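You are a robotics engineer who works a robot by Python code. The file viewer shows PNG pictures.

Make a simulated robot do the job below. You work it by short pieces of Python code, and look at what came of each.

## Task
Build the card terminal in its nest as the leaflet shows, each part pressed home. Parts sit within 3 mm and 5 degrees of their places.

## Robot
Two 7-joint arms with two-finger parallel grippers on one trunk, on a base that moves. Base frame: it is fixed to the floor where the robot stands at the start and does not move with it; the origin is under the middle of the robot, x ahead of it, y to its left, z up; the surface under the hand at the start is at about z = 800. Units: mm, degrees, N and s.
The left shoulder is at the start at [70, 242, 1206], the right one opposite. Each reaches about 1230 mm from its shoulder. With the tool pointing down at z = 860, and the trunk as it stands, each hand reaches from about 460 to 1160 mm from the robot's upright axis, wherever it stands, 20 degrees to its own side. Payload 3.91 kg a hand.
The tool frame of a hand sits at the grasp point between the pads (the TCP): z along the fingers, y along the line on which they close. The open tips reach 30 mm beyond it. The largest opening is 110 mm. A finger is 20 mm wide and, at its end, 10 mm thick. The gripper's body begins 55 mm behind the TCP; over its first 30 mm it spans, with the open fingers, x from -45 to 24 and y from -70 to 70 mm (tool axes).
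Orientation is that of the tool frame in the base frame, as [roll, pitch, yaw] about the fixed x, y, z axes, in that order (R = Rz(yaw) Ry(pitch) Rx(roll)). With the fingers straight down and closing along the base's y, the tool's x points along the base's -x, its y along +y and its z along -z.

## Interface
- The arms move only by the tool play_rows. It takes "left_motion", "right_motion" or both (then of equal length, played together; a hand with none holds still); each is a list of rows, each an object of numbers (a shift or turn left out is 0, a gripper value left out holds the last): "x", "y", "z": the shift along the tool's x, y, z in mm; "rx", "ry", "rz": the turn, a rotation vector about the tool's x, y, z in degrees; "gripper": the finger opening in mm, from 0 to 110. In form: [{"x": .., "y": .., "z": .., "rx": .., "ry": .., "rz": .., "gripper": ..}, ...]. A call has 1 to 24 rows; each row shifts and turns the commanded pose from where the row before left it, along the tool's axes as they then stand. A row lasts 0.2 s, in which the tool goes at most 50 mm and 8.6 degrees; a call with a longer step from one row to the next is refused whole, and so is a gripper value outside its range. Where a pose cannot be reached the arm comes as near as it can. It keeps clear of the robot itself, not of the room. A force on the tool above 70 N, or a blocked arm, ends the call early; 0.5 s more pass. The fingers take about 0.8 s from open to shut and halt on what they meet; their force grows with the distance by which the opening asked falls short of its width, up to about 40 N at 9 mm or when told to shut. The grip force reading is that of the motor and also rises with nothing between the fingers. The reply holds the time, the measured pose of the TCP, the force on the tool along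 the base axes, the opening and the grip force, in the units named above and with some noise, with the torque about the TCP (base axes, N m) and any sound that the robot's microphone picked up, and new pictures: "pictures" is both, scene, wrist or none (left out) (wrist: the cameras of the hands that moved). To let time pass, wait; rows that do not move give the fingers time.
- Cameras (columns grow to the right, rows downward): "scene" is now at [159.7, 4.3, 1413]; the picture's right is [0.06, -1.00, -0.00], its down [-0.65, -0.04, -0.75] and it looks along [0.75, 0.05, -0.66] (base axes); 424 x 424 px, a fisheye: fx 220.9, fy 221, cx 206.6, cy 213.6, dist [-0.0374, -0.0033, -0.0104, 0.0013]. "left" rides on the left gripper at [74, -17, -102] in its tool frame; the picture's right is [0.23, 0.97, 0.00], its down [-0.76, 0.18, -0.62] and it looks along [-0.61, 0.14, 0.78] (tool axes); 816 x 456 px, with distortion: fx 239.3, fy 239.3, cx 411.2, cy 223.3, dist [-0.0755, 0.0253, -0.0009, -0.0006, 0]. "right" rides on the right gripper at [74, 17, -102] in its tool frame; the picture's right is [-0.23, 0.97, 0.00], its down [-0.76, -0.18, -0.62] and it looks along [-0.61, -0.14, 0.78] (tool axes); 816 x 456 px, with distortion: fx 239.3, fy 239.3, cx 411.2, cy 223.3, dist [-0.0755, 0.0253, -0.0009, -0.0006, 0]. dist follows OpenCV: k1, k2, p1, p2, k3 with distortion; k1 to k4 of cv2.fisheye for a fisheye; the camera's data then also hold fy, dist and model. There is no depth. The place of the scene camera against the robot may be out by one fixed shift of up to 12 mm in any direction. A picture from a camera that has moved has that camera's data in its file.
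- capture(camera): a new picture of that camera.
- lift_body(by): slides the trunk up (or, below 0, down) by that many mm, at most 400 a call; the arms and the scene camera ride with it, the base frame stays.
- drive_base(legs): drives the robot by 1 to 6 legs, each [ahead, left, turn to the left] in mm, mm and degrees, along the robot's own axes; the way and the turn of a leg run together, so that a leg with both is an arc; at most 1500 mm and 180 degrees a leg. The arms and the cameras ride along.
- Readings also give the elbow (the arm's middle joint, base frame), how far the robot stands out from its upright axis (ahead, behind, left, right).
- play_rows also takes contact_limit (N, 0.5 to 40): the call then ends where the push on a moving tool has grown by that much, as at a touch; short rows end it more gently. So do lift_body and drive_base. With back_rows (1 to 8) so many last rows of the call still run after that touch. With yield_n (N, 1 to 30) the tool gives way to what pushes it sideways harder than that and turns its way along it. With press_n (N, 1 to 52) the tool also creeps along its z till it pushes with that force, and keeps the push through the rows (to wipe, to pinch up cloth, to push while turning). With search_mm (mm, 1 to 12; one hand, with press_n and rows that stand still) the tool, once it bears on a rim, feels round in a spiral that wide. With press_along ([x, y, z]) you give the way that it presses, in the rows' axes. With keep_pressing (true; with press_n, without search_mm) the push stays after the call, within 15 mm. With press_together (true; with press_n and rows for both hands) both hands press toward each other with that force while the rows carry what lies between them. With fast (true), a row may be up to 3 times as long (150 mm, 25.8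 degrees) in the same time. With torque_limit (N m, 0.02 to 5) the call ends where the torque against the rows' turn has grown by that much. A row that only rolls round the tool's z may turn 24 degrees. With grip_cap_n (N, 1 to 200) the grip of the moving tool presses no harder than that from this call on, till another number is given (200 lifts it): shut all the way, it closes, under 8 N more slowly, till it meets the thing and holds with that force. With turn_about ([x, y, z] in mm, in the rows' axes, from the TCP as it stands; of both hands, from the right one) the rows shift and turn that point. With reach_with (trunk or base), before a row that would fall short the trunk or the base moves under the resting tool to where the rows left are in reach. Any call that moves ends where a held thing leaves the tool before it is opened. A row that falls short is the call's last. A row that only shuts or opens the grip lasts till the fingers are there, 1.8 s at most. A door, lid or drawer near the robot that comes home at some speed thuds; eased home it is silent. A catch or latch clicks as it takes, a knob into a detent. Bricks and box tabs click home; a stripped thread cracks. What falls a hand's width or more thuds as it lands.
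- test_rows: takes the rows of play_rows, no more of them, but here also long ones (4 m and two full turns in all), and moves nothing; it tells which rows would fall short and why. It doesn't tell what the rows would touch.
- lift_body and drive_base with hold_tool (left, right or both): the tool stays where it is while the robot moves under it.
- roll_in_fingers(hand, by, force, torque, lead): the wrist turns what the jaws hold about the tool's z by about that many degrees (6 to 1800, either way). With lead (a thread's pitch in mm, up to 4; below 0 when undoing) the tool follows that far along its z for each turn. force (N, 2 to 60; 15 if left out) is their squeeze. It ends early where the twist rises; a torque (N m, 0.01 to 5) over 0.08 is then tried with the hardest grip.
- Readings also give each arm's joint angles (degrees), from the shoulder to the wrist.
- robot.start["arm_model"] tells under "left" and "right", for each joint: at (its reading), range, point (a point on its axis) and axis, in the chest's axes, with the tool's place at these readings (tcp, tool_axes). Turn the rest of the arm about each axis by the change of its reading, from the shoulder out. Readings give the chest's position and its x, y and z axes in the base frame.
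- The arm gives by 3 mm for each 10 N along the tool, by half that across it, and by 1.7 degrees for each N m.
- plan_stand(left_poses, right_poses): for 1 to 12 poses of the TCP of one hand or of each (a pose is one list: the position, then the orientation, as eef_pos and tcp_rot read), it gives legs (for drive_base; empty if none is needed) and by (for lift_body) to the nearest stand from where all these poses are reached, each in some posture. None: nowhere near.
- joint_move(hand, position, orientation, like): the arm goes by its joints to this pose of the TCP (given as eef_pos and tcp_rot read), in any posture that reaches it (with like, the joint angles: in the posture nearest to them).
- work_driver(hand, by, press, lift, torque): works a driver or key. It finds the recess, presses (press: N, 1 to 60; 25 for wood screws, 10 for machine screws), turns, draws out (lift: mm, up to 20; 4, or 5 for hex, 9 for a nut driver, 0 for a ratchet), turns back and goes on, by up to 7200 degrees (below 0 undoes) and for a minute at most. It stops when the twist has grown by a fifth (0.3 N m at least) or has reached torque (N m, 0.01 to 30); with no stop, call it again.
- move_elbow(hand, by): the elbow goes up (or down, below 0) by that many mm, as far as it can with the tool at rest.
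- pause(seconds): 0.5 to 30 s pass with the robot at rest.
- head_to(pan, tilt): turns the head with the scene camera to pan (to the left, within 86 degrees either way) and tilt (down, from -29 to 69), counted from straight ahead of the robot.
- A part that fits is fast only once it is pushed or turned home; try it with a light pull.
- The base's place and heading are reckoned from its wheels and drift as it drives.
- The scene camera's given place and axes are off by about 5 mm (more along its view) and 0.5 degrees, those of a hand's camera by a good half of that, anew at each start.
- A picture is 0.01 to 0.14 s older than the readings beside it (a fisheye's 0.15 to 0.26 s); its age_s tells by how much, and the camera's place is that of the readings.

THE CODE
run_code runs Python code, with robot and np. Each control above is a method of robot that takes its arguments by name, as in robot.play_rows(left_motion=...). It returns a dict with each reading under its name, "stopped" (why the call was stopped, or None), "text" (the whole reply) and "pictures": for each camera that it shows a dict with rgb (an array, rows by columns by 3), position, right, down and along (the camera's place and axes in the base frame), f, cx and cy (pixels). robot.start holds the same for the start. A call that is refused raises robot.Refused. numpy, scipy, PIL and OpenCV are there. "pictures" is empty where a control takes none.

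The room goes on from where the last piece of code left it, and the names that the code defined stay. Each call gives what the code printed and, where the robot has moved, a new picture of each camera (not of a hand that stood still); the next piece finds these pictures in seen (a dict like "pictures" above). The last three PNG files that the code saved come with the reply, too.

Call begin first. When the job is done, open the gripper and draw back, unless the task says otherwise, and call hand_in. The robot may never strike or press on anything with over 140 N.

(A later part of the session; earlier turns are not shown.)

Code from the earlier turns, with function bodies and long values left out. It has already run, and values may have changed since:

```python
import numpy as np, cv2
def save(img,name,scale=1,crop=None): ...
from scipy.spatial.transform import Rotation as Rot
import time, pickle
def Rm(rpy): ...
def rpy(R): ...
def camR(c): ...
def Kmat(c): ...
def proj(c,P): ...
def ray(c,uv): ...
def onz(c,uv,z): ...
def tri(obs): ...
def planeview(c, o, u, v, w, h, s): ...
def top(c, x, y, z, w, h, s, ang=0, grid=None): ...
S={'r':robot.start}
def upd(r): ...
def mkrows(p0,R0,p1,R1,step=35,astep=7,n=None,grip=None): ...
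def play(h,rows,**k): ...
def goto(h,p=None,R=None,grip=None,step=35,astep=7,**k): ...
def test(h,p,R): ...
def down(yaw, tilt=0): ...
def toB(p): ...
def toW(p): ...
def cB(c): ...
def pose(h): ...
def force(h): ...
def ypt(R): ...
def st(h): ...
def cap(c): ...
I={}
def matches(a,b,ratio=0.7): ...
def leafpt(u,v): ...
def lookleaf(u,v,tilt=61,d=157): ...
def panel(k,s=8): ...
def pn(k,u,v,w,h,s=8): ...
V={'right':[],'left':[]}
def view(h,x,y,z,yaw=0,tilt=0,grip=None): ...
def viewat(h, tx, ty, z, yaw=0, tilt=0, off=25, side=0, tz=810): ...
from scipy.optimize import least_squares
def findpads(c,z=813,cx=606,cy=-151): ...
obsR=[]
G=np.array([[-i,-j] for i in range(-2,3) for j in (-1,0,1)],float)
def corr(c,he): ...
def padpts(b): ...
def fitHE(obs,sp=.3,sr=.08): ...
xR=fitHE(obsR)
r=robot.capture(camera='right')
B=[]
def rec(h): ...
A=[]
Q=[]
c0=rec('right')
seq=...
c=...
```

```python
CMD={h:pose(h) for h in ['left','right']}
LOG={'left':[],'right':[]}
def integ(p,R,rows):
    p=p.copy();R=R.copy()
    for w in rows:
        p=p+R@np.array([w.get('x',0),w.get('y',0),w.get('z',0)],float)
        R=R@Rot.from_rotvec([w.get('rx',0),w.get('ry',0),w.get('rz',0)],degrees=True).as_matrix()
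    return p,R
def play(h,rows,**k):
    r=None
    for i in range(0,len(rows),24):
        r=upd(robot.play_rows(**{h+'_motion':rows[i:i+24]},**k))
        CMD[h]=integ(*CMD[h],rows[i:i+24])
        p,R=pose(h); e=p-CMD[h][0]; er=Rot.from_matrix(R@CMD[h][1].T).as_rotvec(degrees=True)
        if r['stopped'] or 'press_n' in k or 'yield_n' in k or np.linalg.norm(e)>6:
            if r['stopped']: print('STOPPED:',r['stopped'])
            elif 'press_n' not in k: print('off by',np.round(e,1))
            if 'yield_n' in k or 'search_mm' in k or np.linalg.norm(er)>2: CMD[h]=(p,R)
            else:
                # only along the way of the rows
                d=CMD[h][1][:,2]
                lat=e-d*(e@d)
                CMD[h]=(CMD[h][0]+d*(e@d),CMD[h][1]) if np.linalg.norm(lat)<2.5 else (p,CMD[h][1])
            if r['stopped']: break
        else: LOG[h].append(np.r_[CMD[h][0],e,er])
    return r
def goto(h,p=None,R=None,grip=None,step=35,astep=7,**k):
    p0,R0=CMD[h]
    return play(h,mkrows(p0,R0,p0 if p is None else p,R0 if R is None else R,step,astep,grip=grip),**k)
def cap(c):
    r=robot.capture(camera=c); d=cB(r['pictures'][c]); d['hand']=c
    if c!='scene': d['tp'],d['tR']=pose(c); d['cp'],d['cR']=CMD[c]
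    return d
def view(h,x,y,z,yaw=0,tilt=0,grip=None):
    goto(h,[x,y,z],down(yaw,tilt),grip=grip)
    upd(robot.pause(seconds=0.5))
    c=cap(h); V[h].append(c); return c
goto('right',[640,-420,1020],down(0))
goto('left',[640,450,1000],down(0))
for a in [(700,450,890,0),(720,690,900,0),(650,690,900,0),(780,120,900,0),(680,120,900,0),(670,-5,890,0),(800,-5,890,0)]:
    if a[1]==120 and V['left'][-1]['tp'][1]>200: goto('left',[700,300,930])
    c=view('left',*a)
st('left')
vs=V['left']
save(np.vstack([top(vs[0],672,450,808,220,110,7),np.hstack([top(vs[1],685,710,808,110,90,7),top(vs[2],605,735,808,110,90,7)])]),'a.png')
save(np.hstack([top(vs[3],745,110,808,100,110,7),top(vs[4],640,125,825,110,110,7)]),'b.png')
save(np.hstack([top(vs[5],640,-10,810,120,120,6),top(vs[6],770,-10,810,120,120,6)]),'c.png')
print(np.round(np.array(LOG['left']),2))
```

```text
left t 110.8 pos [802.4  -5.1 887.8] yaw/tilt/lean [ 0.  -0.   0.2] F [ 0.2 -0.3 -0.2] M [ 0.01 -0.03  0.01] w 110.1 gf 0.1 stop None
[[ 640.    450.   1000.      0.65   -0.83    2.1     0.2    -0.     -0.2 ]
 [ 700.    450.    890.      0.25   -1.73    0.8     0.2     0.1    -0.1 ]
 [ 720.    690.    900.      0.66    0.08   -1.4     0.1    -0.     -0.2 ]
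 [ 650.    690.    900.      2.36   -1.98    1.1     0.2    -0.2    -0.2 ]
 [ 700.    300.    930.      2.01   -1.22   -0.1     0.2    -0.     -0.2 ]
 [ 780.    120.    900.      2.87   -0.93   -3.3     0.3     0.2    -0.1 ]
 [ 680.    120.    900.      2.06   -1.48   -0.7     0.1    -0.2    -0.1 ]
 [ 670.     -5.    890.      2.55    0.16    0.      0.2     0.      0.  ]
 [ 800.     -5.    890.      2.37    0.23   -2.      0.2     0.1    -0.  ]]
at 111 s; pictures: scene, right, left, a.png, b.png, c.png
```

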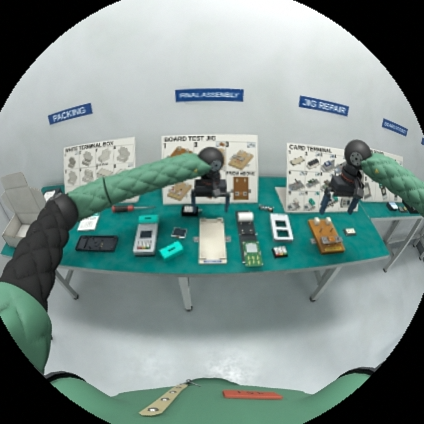

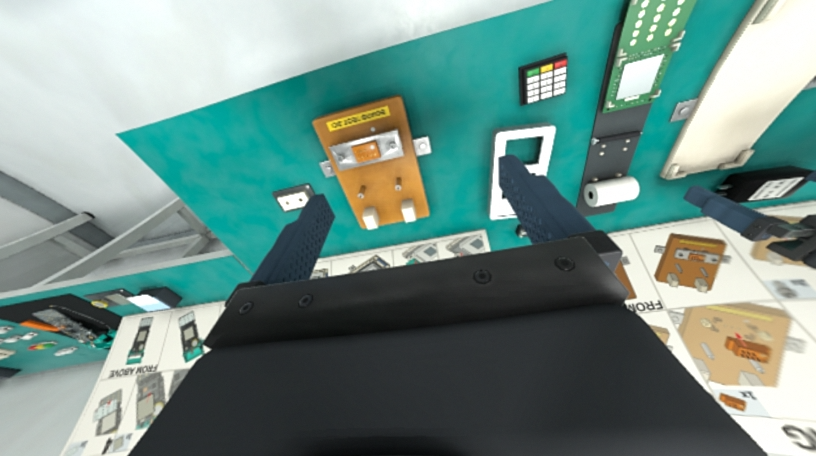

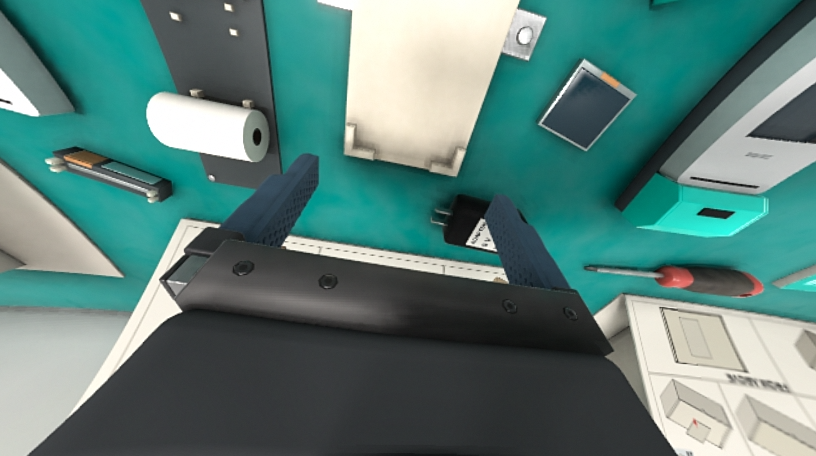

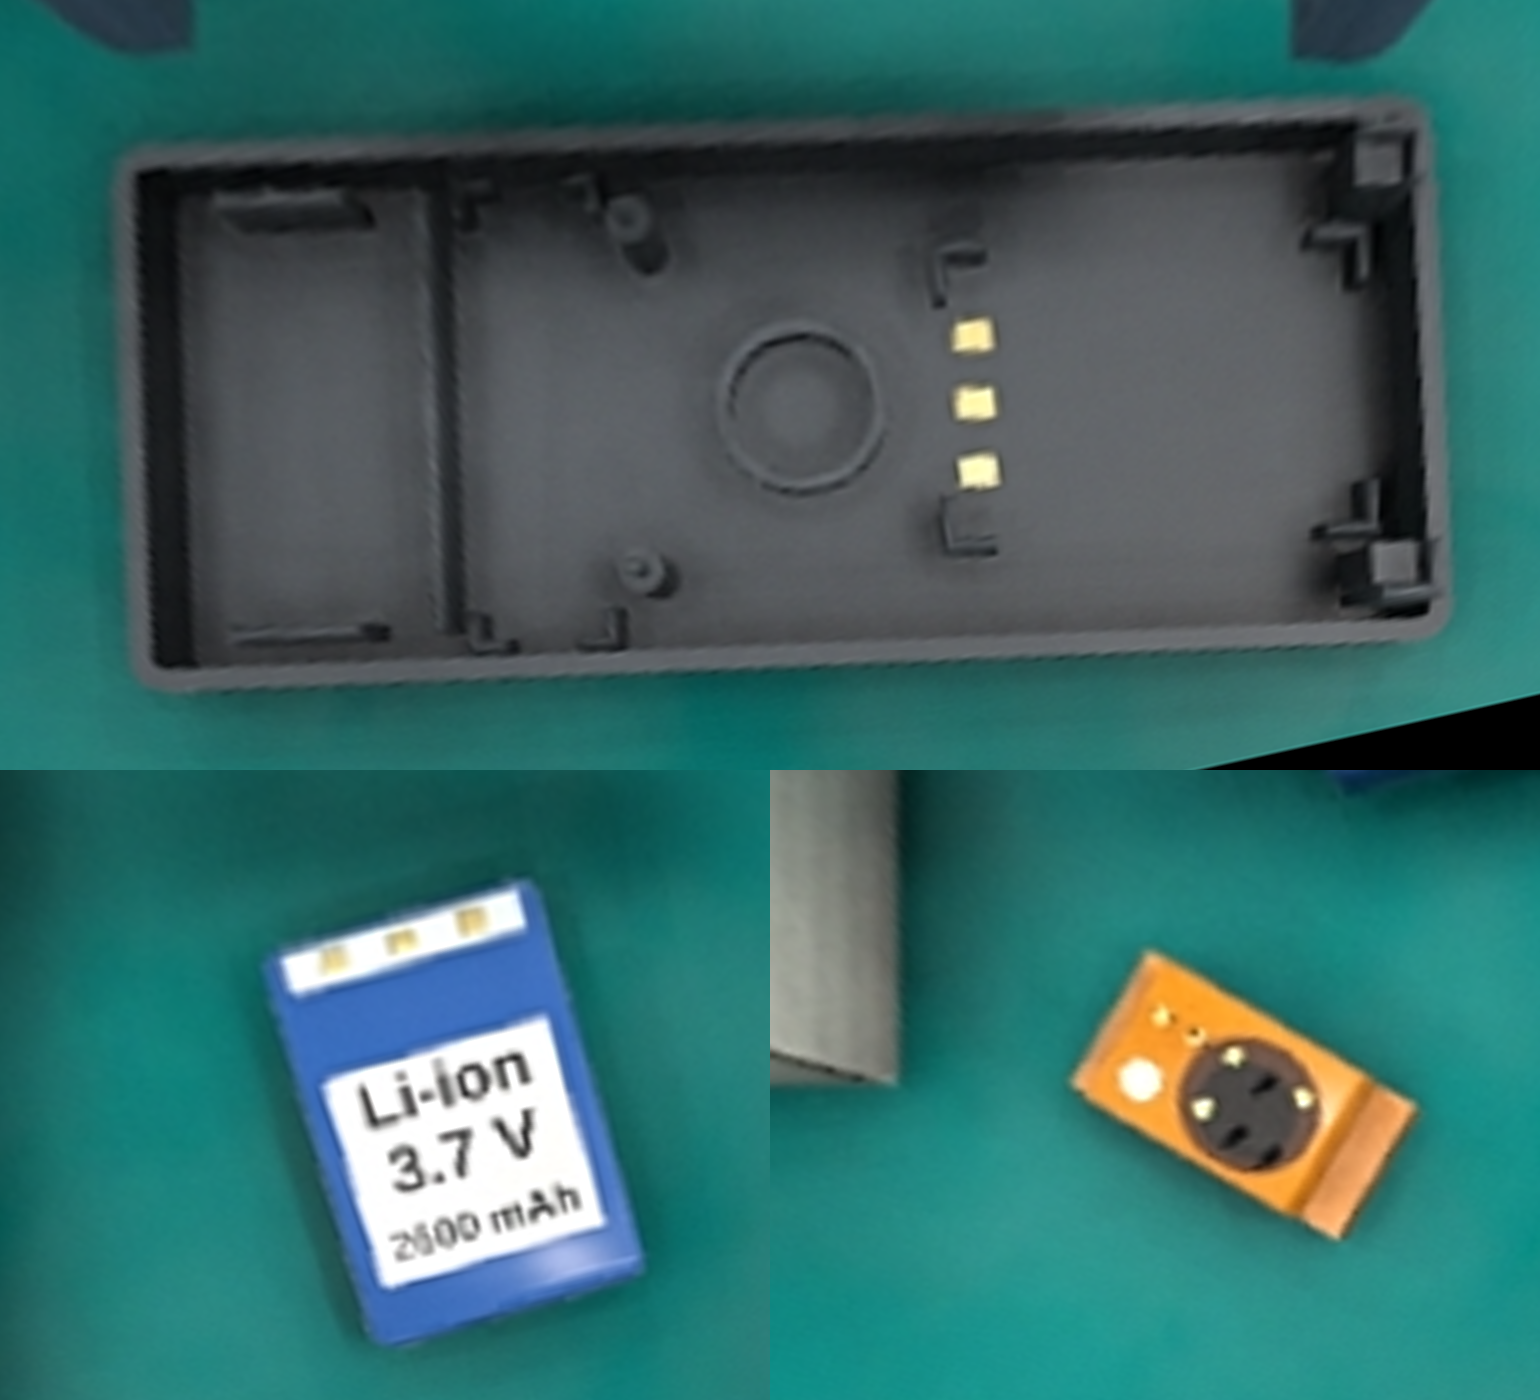

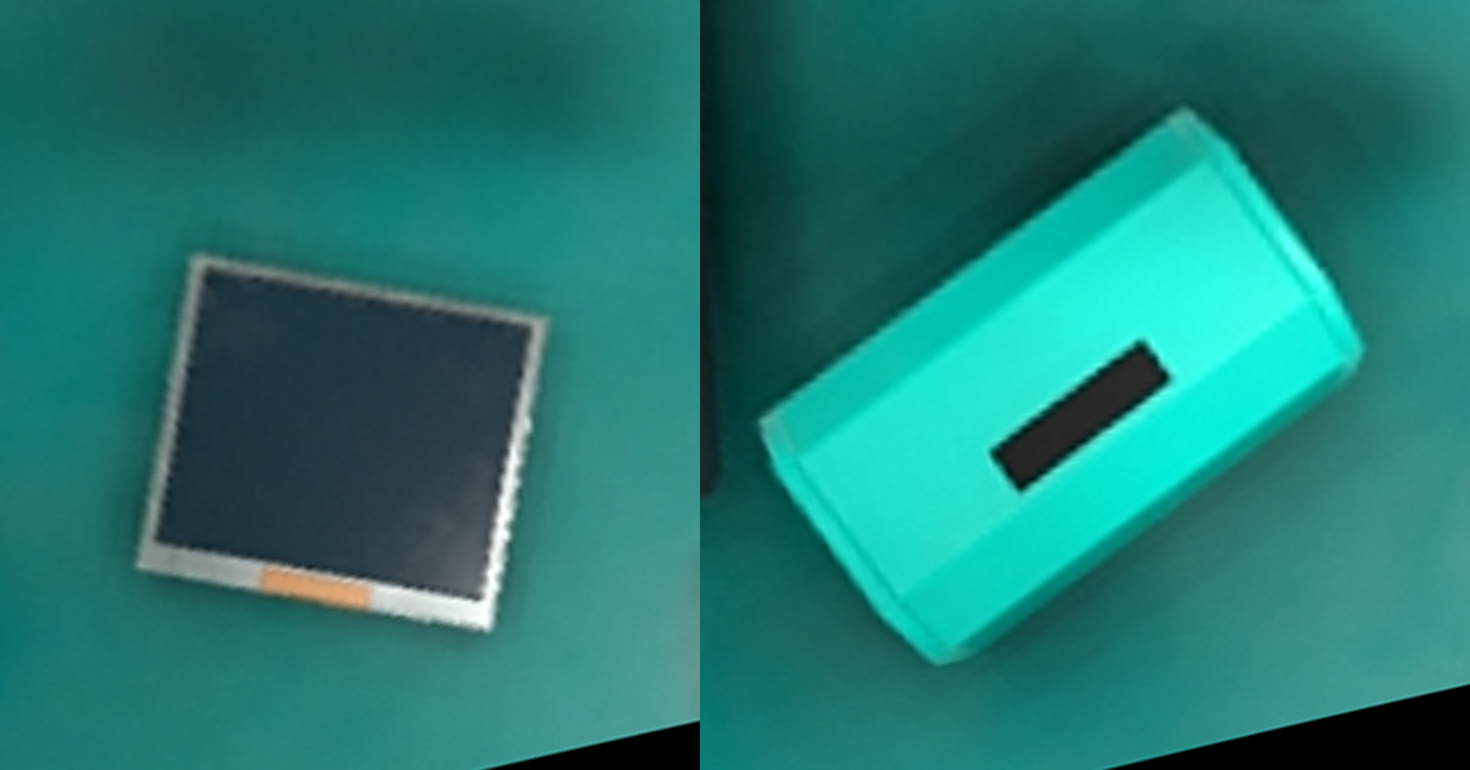

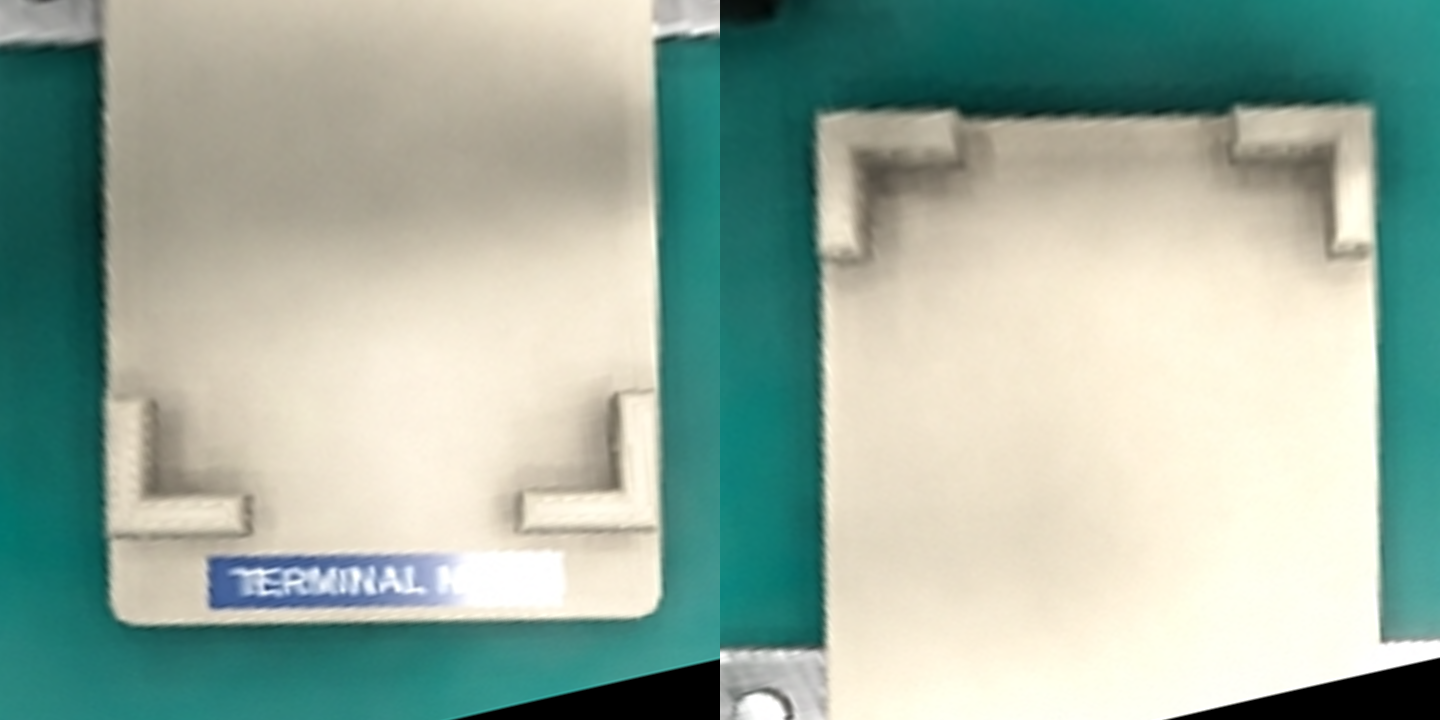

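```python
print(tri([(I['s1'],(478/3,542/3)),(I['s0'],(130+230/4,80+409/4))]))
goto('left',[760,250,1000],down(0))
goto('left',[800,265,1000],down(0,25))
upd(robot.pause(seconds=0.5)); c=cap('left'); I['lb']=c
save(c['rgb'][::-1,::-1].copy(),'a.png',2)
save(top(cB(seen['right']),740,-600,805,200,150,5),'b.png')
```

```text
(array([1073.92494849,  241.24401796,  800.03972462]), [array([-0. , -0.1]), array([0. , 0.1])])
at 115 s; pictures: scene, left, a.png, b.png
```

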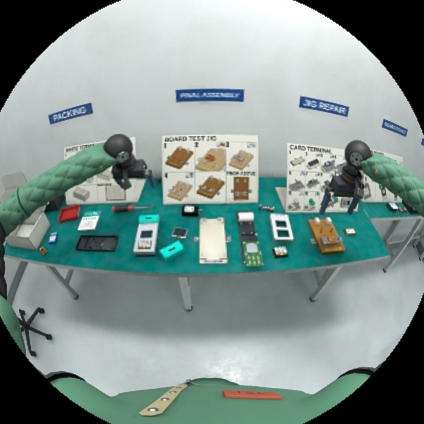

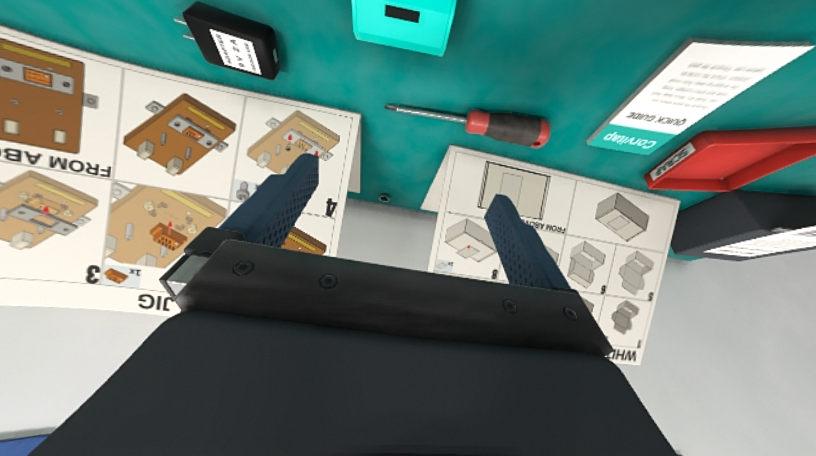

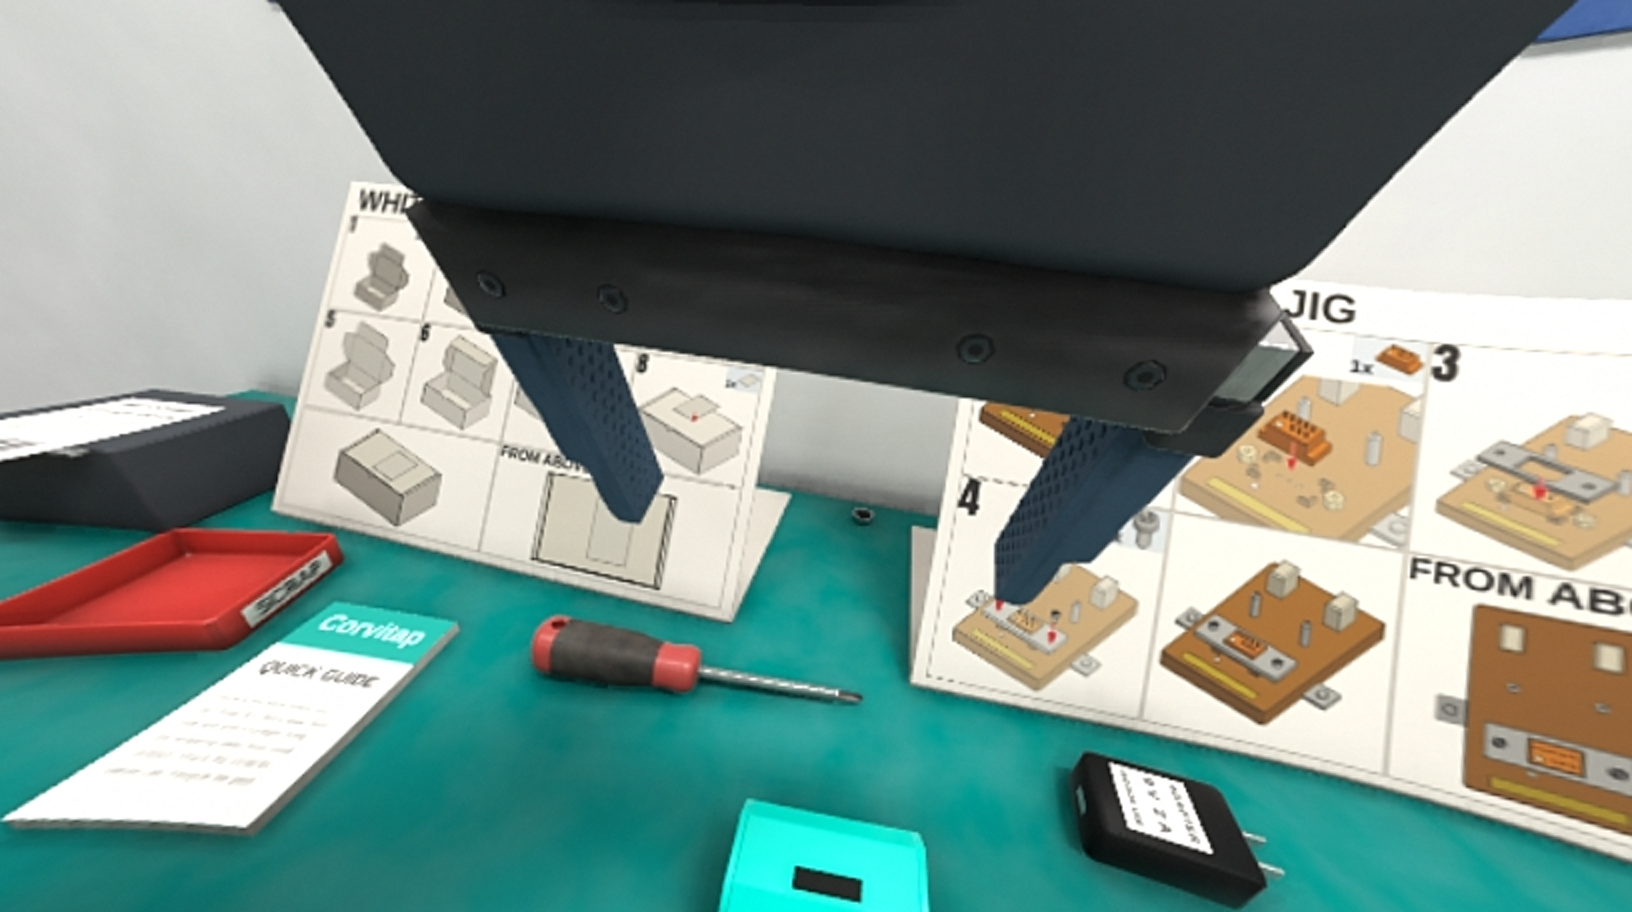

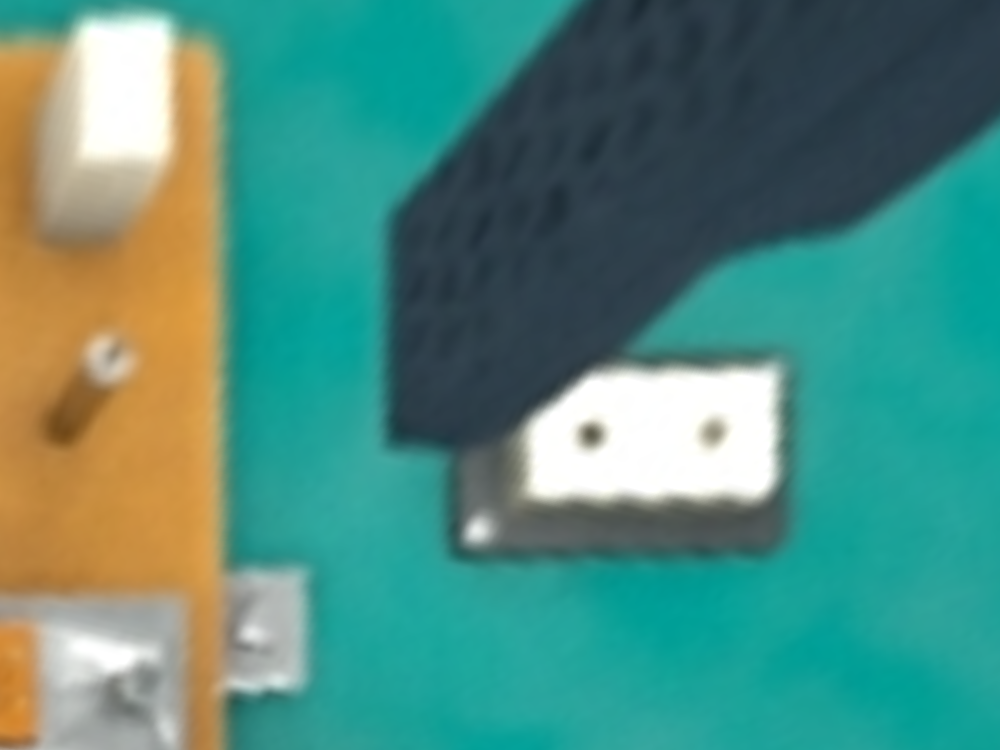

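```python
goto('left',[700,150,980],down(0))
goto('right',[600,-520,1050],down(0))
goto('left',[640,-100,930],down(0))
n1=len(V['left'])
for a in [(895,-45,0),(895,0,0),(895,0,25),(930,0,-15),(895,45,0),(895,90,0),(895,90,30),(960,90,0),(895,135,0),(895,180,0),(900,180,20)]:
    c=viewat('left',615,-150,*a)
st('left')
obsL=[]
for c in V['left'][n1:]:
    uv,mx=findpads(c); print(round(mx,2),end=' ')
    if mx>0.5: obsL.append((c,uv))
xL=fitHE(obsL,0.6,0.07)
print(np.round(np.array(LOG['left'][-12:]),2))
for c in V['left']:
    print(np.round(c['tR'].T@(c['position']-c['tp']),2), np.round(Rot.from_matrix(c['tR'].T@camR(c)).as_rotvec(degrees=True),2))
```

```text
left t 144.7 pos [ 622.9 -151.2  897.5] yaw/tilt/lean [179.9  20.2   0. ] F [-0.4  0.5 -1.2] M [ 0.04  0.01 -0.01] w 110.1 gf 0.1 stop None
0.95 0.93 0.96 0.95 0.95 0.96 0.96 0.96 0.96 0.96 0.97 
HE [ 1.64 -1.96 -0.08 -0.11  0.06  0.04] +- [0.71 1.24 2.03 0.17 0.24 0.22]
board [ 601.43 -151.3   810.86    0.7     7.5    16.01] [0.32 0.25 1.13 0.28 0.09 0.18] rms 0.33329294520409897
[[ 0.3  -0.05  0.69 -0.01  0.01  0.  ]
 [ 0.81  0.99 -0.48 -0.02  0.02  0.01]
 [-0.13 -0.65  0.    0.02 -0.01  0.  ]
 [-0.05 -0.73  0.07  0.02 -0.01  0.  ]
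 [ 0.04 -0.01 -0.34  0.    0.01 -0.01]
 [ 0.11  0.14  0.04 -0.01  0.    0.  ]
 [-0.25 -0.43 -0.08  0.02 -0.01 -0.01]
 [-0.59  0.38 -0.14 -0.02 -0.03 -0.  ]
 [-0.23 -0.22 -0.22  0.01 -0.01 -0.  ]
 [ 0.37  0.15  0.24 -0.01  0.02  0.  ]
 [-0.11  0.41  0.35 -0.02 -0.01  0.01]]
[[ 640.   -100.    930.      0.67    0.13    0.3     0.5     0.1    -0.1 ]
 [ 632.68 -167.68  895.      2.88   -0.31   -1.      0.42    0.14    0.1 ]
 [ 640.   -150.    895.      1.17   -1.09   -2.2     0.2     0.4     0.3 ]
 [ 602.95 -150.    895.      1.86   -0.35   -1.7    -0.09    0.1     0.26]
 [ 673.04 -150.    930.      1.89   -1.53   -1.7     0.29   -0.     -0.08]
 [ 632.68 -132.32  895.      2.53   -2.21   -2.5    -0.14    0.     -0.1 ]
 [ 615.   -125.    895.      1.87   -1.28   -2.6    -0.1    -0.      0.1 ]
 [ 615.   -170.21  895.      3.34   -1.8    -0.6     0.1     0.17   -0.1 ]
 [ 615.   -125.    960.      0.72   -1.64   -0.9     0.2     0.1     0.  ]
 [ 597.32 -132.32  895.      1.35   -1.82   -2.3     0.21    0.21    0.2 ]
 [ 590.   -150.    895.      1.46   -1.19   -1.9    -0.1     0.2     0.1 ]
 [ 621.15 -150.    900.      2.08   -1.16   -2.3     0.      0.3    -0.2 ]]
[  73.28  -16.15 -101.96] [-32.57 -25.76  73.75]
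[  73.99  -17.47 -103.26] [-32.42 -25.75  73.82]
[  73.38  -18.44 -101.49] [-32.32 -25.9   73.73]
[  75.74  -16.87 -101.93] [-32.51 -25.81  73.77]
[  73.03  -18.34 -101.66] [-32.4  -25.81  73.74]
[  73.82  -17.44 -100.76] [-32.42 -25.72  73.83]
[  73.7   -18.37 -101.56] [-32.47 -25.95  73.84]
[  73.37  -16.82 -101.55] [-32.45 -25.9   73.8 ]
[  72.87  -18.33 -100.38] [-32.46 -25.74  73.72]
[  74.11  -17.01 -102.07] [-32.56 -25.83  73.79]
[  71.54  -16.67 -102.54] [-32.48 -25.76  73.74]
[  72.99  -16.04 -101.37] [-32.53 -25.75  73.69]
[  73.78  -16.98 -102.73] [-32.4  -25.87  73.73]
[  74.35  -16.   -101.87] [-32.49 -25.75  73.85]
[  73.87  -17.68 -101.12] [-32.44 -25.82  73.64]
[  73.78  -17.07 -102.09] [-32.49 -25.87  73.78]
[  74.73  -17.84 -101.92] [-32.47 -25.72  73.72]
[  74.86  -17.44 -103.73] [-32.47 -25.76  73.67]
at 145 s; pictures: scene, right, left
```

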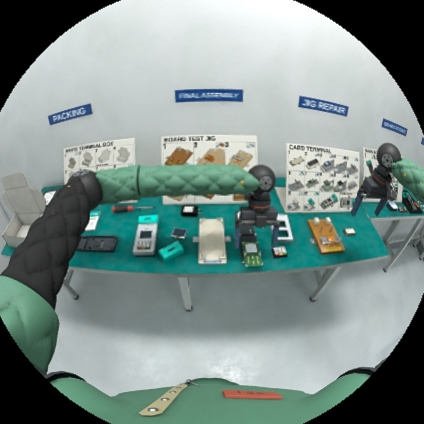

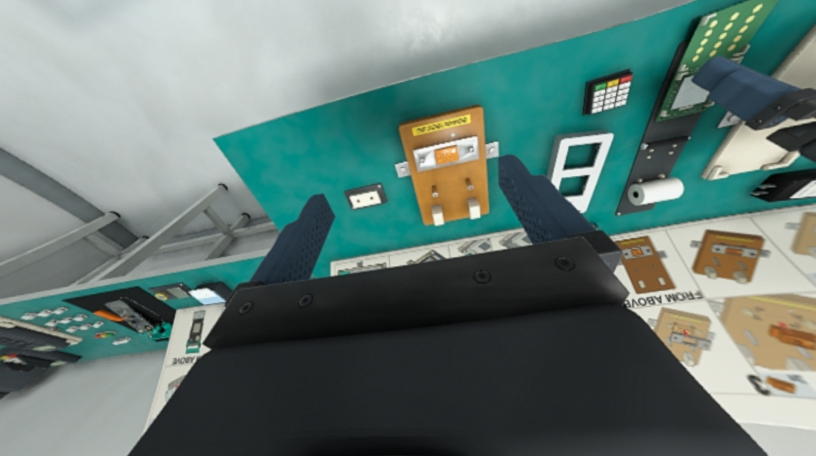

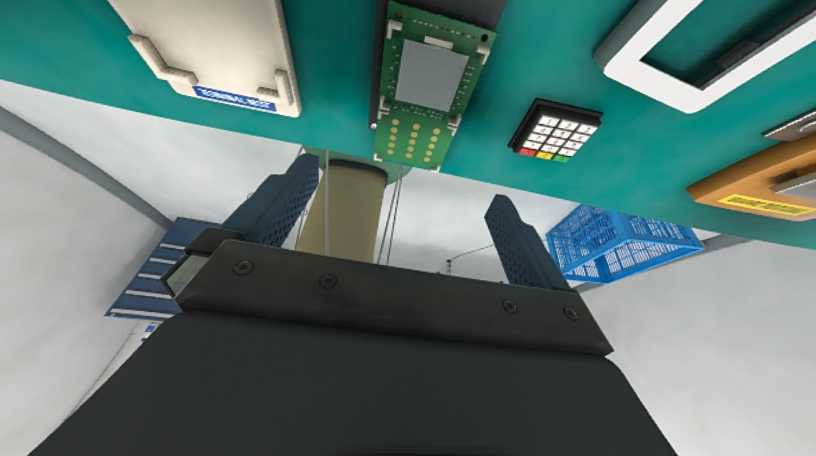

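```python
CIT={'right':(np.array([73.9,17.1,-102.4]),Rot.from_rotvec([-27.53,-34.48,98.76],degrees=True).as_matrix()),
     'left':(np.array([73.9,-17.1,-102.1]),Rot.from_rotvec([-32.46,-25.80,73.76],degrees=True).as_matrix())}
def withtool(c,h,p,R):
    d=dict(c); d['position']=p+R@CIT[h][0]; d['right'],d['down'],d['along']=(R@CIT[h][1]).T; return d
def camtool(c,h):
    R=camR(c)@CIT[h][1].T; return c['position']-R@CIT[h][0],R
E=[]
for c,uv in obsL:
    p,R=camtool(c,'left'); E.append(np.r_[(p+c['tp'])/2-c['cp'],Rot.from_matrix(R@c['cR'].T).as_rotvec(degrees=True)])
E=np.array(E); print(np.round(E,2)); b=E.mean(0); print(b,E.std(0))
obs2=[(withtool(c,'left',c['cp']+b[:3],Rot.from_rotvec(b[3:],degrees=True).as_matrix()@c['cR']),uv) for c,uv in obsL]
x2=fitHE(obs2,0.6,0.07)
obs3=[]
for c,uv in obsL:
    p,R=camtool(c,'left'); obs3.append((withtool(c,'left',(p+c['tp'])/2,R),uv))
x3=fitHE(obs3,0.6,0.07)
```

```text
[[ 1.24 -0.84 -1.45  0.35  0.14  0.13]
 [ 1.51 -1.48 -2.58  0.22  0.33  0.16]
 [ 1.58 -0.27 -1.58 -0.02  0.13  0.16]
 [ 2.94 -1.09 -1.59  0.33 -0.09 -0.05]
 [ 2.89 -1.11 -2.85 -0.02  0.1  -0.02]
 [ 1.98 -1.25 -2.29  0.02  0.01 -0.1 ]
 [ 2.68 -1.91 -0.83  0.17  0.27 -0.01]
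 [ 1.4  -1.47 -1.28  0.32  0.04  0.11]
 [ 1.41 -1.67 -2.07  0.26  0.25  0.06]
 [ 1.64 -1.75 -1.31 -0.13  0.26 -0.04]
 [ 2.48 -1.12 -1.91  0.03  0.19 -0.01]]
[ 1.97532843 -1.26785099 -1.79410197  0.13954829  0.14783982  0.03543923] [0.61594376 0.44203622 0.57880934 0.16240351 0.1212675  0.08520403]

HE [ 1.85 -1.29 -0.08 -0.23  0.05  0.04] +- [0.71 1.25 2.   0.18 0.24 0.22]
board [ 601.37 -151.37  813.35    0.7     7.43   15.85] [0.31 0.26 1.02 0.28 0.08 0.17] rms 0.3279729976243704
[[ 0.13 -0.8  -0.07  0.02  0.01 -0.01]
 [ 0.02 -0.39 -0.34  0.02  0.01 -0.02]
 [ 0.25 -0.15 -0.01  0.    0.02 -0.02]
 [ 0.18  0.25  0.68 -0.03  0.    0.02]
 [-0.3  -0.17  0.46  0.   -0.01 -0.01]
 [ 0.07 -0.23 -0.14  0.01 -0.01  0.02]
 [-0.33  0.36 -0.08 -0.01 -0.02  0.  ]
 [-0.62  0.04 -0.17  0.   -0.02 -0.01]
 [ 0.22 -0.01 -0.06 -0.    0.01 -0.  ]
 [ 0.76  0.38  0.02 -0.01  0.02  0.02]
 [-0.29  0.52 -0.03 -0.02 -0.02  0.01]]

HE [ 1.75 -1.21 -0.74 -0.13  0.05  0.03] +- [0.71 1.21 2.   0.17 0.24 0.22]
board [ 601.24 -151.36  812.09    0.71    7.5    16.  ] [0.31 0.24 1.03 0.28 0.08 0.17] rms 0.30899767984696175
[[ 0.08 -0.1   0.76 -0.    0.01 -0.  ]
 [ 0.12  0.56 -0.12 -0.02  0.01  0.  ]
 [-0.24 -0.51 -0.01  0.01 -0.01  0.  ]
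 [-0.06 -0.28  0.18  0.01 -0.01  0.  ]
 [ 0.54  0.07 -0.13 -0.    0.02  0.  ]
 [ 0.22  0.22 -0.19 -0.01  0.01  0.01]
 [ 0.27 -0.24  0.07  0.02  0.01 -0.  ]
 [-0.72  0.08 -0.16 -0.   -0.03 -0.01]
 [-0.2  -0.11 -0.24  0.01 -0.01 -0.  ]
 [ 0.16 -0.2   0.03  0.01  0.01 -0.  ]
 [-0.22  0.68  0.04 -0.03 -0.01  0.  ]]
at 145 s; pictures: none, as the robot has not moved
```

```python
from scipy.sparse import lil_matrix
def rmean(Rs,w=None): return Rot.from_matrix(np.array(Rs)).mean(w).as_matrix()
views=[]
for h in ['left','right']:
    for i,c in enumerate(V[h]):
        p,R=camtool(c,h)
        if h=='left':
            pf=(p+c['tp'])/2
            if i>=3: pf=0.55*pf+0.45*(c['cp']+b[:3]); sp=0.35
            else: sp=0.5
            views.append((h,withtool(c,h,pf,rmean([R,c['tR']])),sp))
        else: views.append((h,withtool(c,h,0.6*p+0.4*c['tp'],R),0.55))
MASK={}
for h,poly in [('right',[(0,456),(120,450),(195,340),(215,290),(245,275),(310,185),(345,195),(330,265),(520,235),(490,150),(560,165),(630,230),(640,300),(775,450),(816,456)]),
               ('left',[(0,456),(15,450),(165,310),(150,270),(190,220),(260,165),(325,145),(330,195),(300,240),(495,268),(475,205),(505,185),(565,270),(590,290),(630,350),(690,456)])]:
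    m=np.full((456,816),255,np.uint8); cv2.fillPoly(m,[np.array(poly)],0); m[:4]=0;m[:,:4]=0;m[:,-4:]=0; MASK[h]=m
sift2=cv2.SIFT_create(contrastThreshold=0.03)
F=[]
for h,c,sp in views:
    ctr=c['position']+c['along']*0.4*150; s=1.6; W=600
    im=top(c,ctr[0],ctr[1],810,W,W,s); cm=dict(c); cm['rgb']=MASK[h]; mk=cv2.erode(top(cm,ctr[0],ctr[1],810,W,W,s),np.ones((13,13),np.uint8))
    k,d=sift2.detectAndCompute(cv2.cvtColor(im,cv2.COLOR_RGB2GRAY),(mk>200).astype(np.uint8))
    keep=[i for i,q in enumerate(k) if q.size<14]
    pt=np.array([k[i].pt for i in keep]); P3=np.c_[ctr[0]-(pt[:,1]-W*s/2)/s,ctr[1]-(pt[:,0]-W*s/2)/s,np.full(len(pt),810)]
    F.append((P3,proj(c,P3),d[keep]))
par={}
def fnd(a):
    while par.setdefault(a,a)!=a: a=par[a]
    return a
for i in range(len(F)):
    for j in range(i):
        D=np.linalg.norm(F[i][0][:,None]-F[j][0][None],axis=2)
        dd=np.sqrt(np.maximum((F[i][2]**2).sum(1)[:,None]+(F[j][2]**2).sum(1)[None]-2*F[i][2]@F[j][2].T,0)); dd[D>25]=1e3
        for a in range(len(dd)):
            o=np.argsort(dd[a])[:2]
            if dd[a,o[0]]<170 and dd[a,o[0]]<0.7*dd[a,o[1]] and np.argmin(dd[:,o[0]])==a: par[fnd((i,a))]=fnd((j,o[0]))
T={}
for a in list(par): T.setdefault(fnd(a),[]).append(a)
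tracks=[]
for t in T.values():
    if len(t)<3 or len({a[0] for a in t})<len(t): continue
    p,e=tri([(corr(views[i][1],(x3 if views[i][0]=='left' else xR)[:6]),F[i][1][a]) for i,a in t])
    if np.abs(e).max()<3 and 790<p[2]<860: tracks.append((p,[(i,F[i][1][a]) for i,a in t]))
pp=padpts(x3[6:12])
allobs=[(len(V['left'])*(h=='right')+[id(v) for v in V[h]].index(id(c)),uv) for h,ob in [('left',obsL),('right',obsR)] for c,uv in ob]
for k in range(15): tracks.append((pp[k],[(i,uv[k]) for i,uv in allobs]))
print(len(tracks),sum(len(t[1]) for t in tracks))
nv=len(views); OB=[[] for _ in range(nv)]
for k,t in enumerate(tracks):
    for i,uv in t[1]: OB[i].append((k,*uv))
OB=[np.array(o).reshape(-1,3) for o in OB]
def resBA(x):
    Pt=x[12+6*nv:].reshape(-1,3); out=[]
    for i,(h,c,sp) in enumerate(views):
        e=x[12+6*i:18+6*i]; he=x[:6] if h=='left' else x[6:12]
        out.append(((proj(corr(corr(c,he),e),Pt[OB[i][:,0].astype(int)])-OB[i][:,1:])/0.35).ravel()); out.append(e/np.array([sp]*3+[.06]*3))
    out.append(x[:12]/np.array([2,2,3,.3,.3,.3]*2)); return np.concatenate(out)
x0=np.r_[x3[:6],xR[:6],np.zeros(6*nv),np.array([t[0] for t in tracks]).ravel()]
J=lil_matrix((len(resBA(x0)),len(x0)),dtype=int); r_=0
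for i,(h,c,sp) in enumerate(views):
    for o in OB[i]:
        k=int(o[0]); J[r_:r_+2,12+6*nv+3*k:15+6*nv+3*k]=1; J[r_:r_+2,12+6*i:18+6*i]=1; J[r_:r_+2,(0 if h=='left' else 6):(6 if h=='left' else 12)]=1; r_+=2
    for k in range(6): J[r_+k,12+6*i+k]=1
    r_+=6
for k in range(12): J[r_+k,k]=1
t0=time.time(); sol=least_squares(resBA,x0,jac_sparsity=J,loss='soft_l1',x_scale='jac',max_nfev=40)
Jd=(sol.jac.T@sol.jac).toarray(); cov=np.linalg.inv(Jd)
print(time.time()-t0,np.sqrt(np.mean(sol.fun**2)),np.median(np.abs(sol.fun)))
print(np.round(sol.x[:12],2)); print(np.round(np.sqrt(np.diag(cov))[:12],2))
Pt=sol.x[12+6*nv:].reshape(-1,3); print(Pt[-15:].mean(0)); print(sol.x[12:12+6*nv].reshape(-1,6).std(0))
print(np.histogram(Pt[:,2],np.arange(794,850,2)))
```

```text
354 2180
5.369832754135132 1.0144595878682743 0.29033850915356296
[ 2.15 -1.01 -1.03 -0.19  0.01 -0.14  0.85 -0.1  -2.01  0.37  0.06 -0.2 ]
[0.16 0.42 0.46 0.05 0.04 0.04 0.21 0.44 0.49 0.04 0.04 0.04]
[ 601.19833647 -151.40164272  812.7840773 ]
[0.41502366 0.33238709 0.38064225 0.02181961 0.04133782 0.03086434]
(array([  0,   0,   0,   9,  13,  18,  22,  29,   7,  66, 108,  48,  12,  10,   0,   0,  11,   1,   0,   0,   0,   0,   0,   0,   0,   0,   0]), array([794, 796, 798, 800, 802, 804, 806, 808, 810, 812, 814, 816, 818, 820, 822, 824, 826, 828, 830, 832, 834, 836, 838, 840, 842, 844, 846, 848]))
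at 145 s; pictures: none, as the robot has not moved
```

```python
HE={'left':sol.x[:6].copy(),'right':sol.x[6:12].copy()}
VB={'left':[],'right':[]}
for i,(h,c,sp) in enumerate(views): VB[h].append(corr(corr(c,HE[h]),sol.x[12+6*i:18+6*i]))
CMD['left']=(CMD['left'][0]+b[:3],Rot.from_rotvec(b[3:],degrees=True).as_matrix()@CMD['left'][1])
def cap(h,free=True,gain=0.25):
    r=robot.capture(camera=h); c=cB(r['pictures'][h]); c['hand']=h
    if h=='scene': return c
    p1,R1=camtool(c,h); p2,R2=pose(h); pm=(p1+p2)/2; Rq=rmean([R1,R2]); pc,Rc=CMD[h]
    if free and np.linalg.norm(pm-pc)<4:
        e=pm-pc; er=Rot.from_matrix(Rq@Rc.T).as_rotvec()
        CMD[h]=(pc+gain*e,Rot.from_rotvec(gain*er).as_matrix()@Rc); pf=pc+0.6*e
    else: pf=pm
    d=corr(withtool(c,h,pf,Rq),HE[h]); d['tp']=pf; d['tR']=Rq; d['dev']=pm-pc
    return d
def view(h,x,y,z,yaw=0,tilt=0,grip=None):
    goto(h,[x,y,z],down(yaw,tilt),grip=grip)
    upd(robot.pause(seconds=0.5))
    c=cap(h); VB[h].append(c); return c
lb=corr(I['lb'],HE['left'])
print('back edge',onz(lb,[[386,206],[420,211]],800),'spk',onz(lb,[384.5,198],808))
goto('left',[640,-100,980],down(180)); goto('left',[660,100,1050],down(90)); goto('left',[700,250,1130],down(0))
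g1=view('left',800,262,1130,0,15)
g2=view('left',950,262,1150,0,0)
st('left'); print(toB(S['r']['left_elbow']))
save(g1['rgb'][::-1,::-1].copy(),'a.png',2); save(g2['rgb'][::-1,::-1].copy(),'b.png',2)
```

```text
back edge [[1142.31799588  263.44532282  800.        ]
 [1135.98314777  338.05489363  800.        ]] spk [1098.22004222  256.48195459  808.        ]
left t 158.0 pos [ 949.7  261.5 1149.9] yaw/tilt/lean [ 0.2 -0.1 -0.2] F [ 0.3 -0.1 -0.9] M [-0.02 -0.02  0.  ] w 110.1 gf 0.0 stop None
[ 524.16261336  531.15810711 1261.5       ]
at 158 s; pictures: scene, left, a.png, b.png
```

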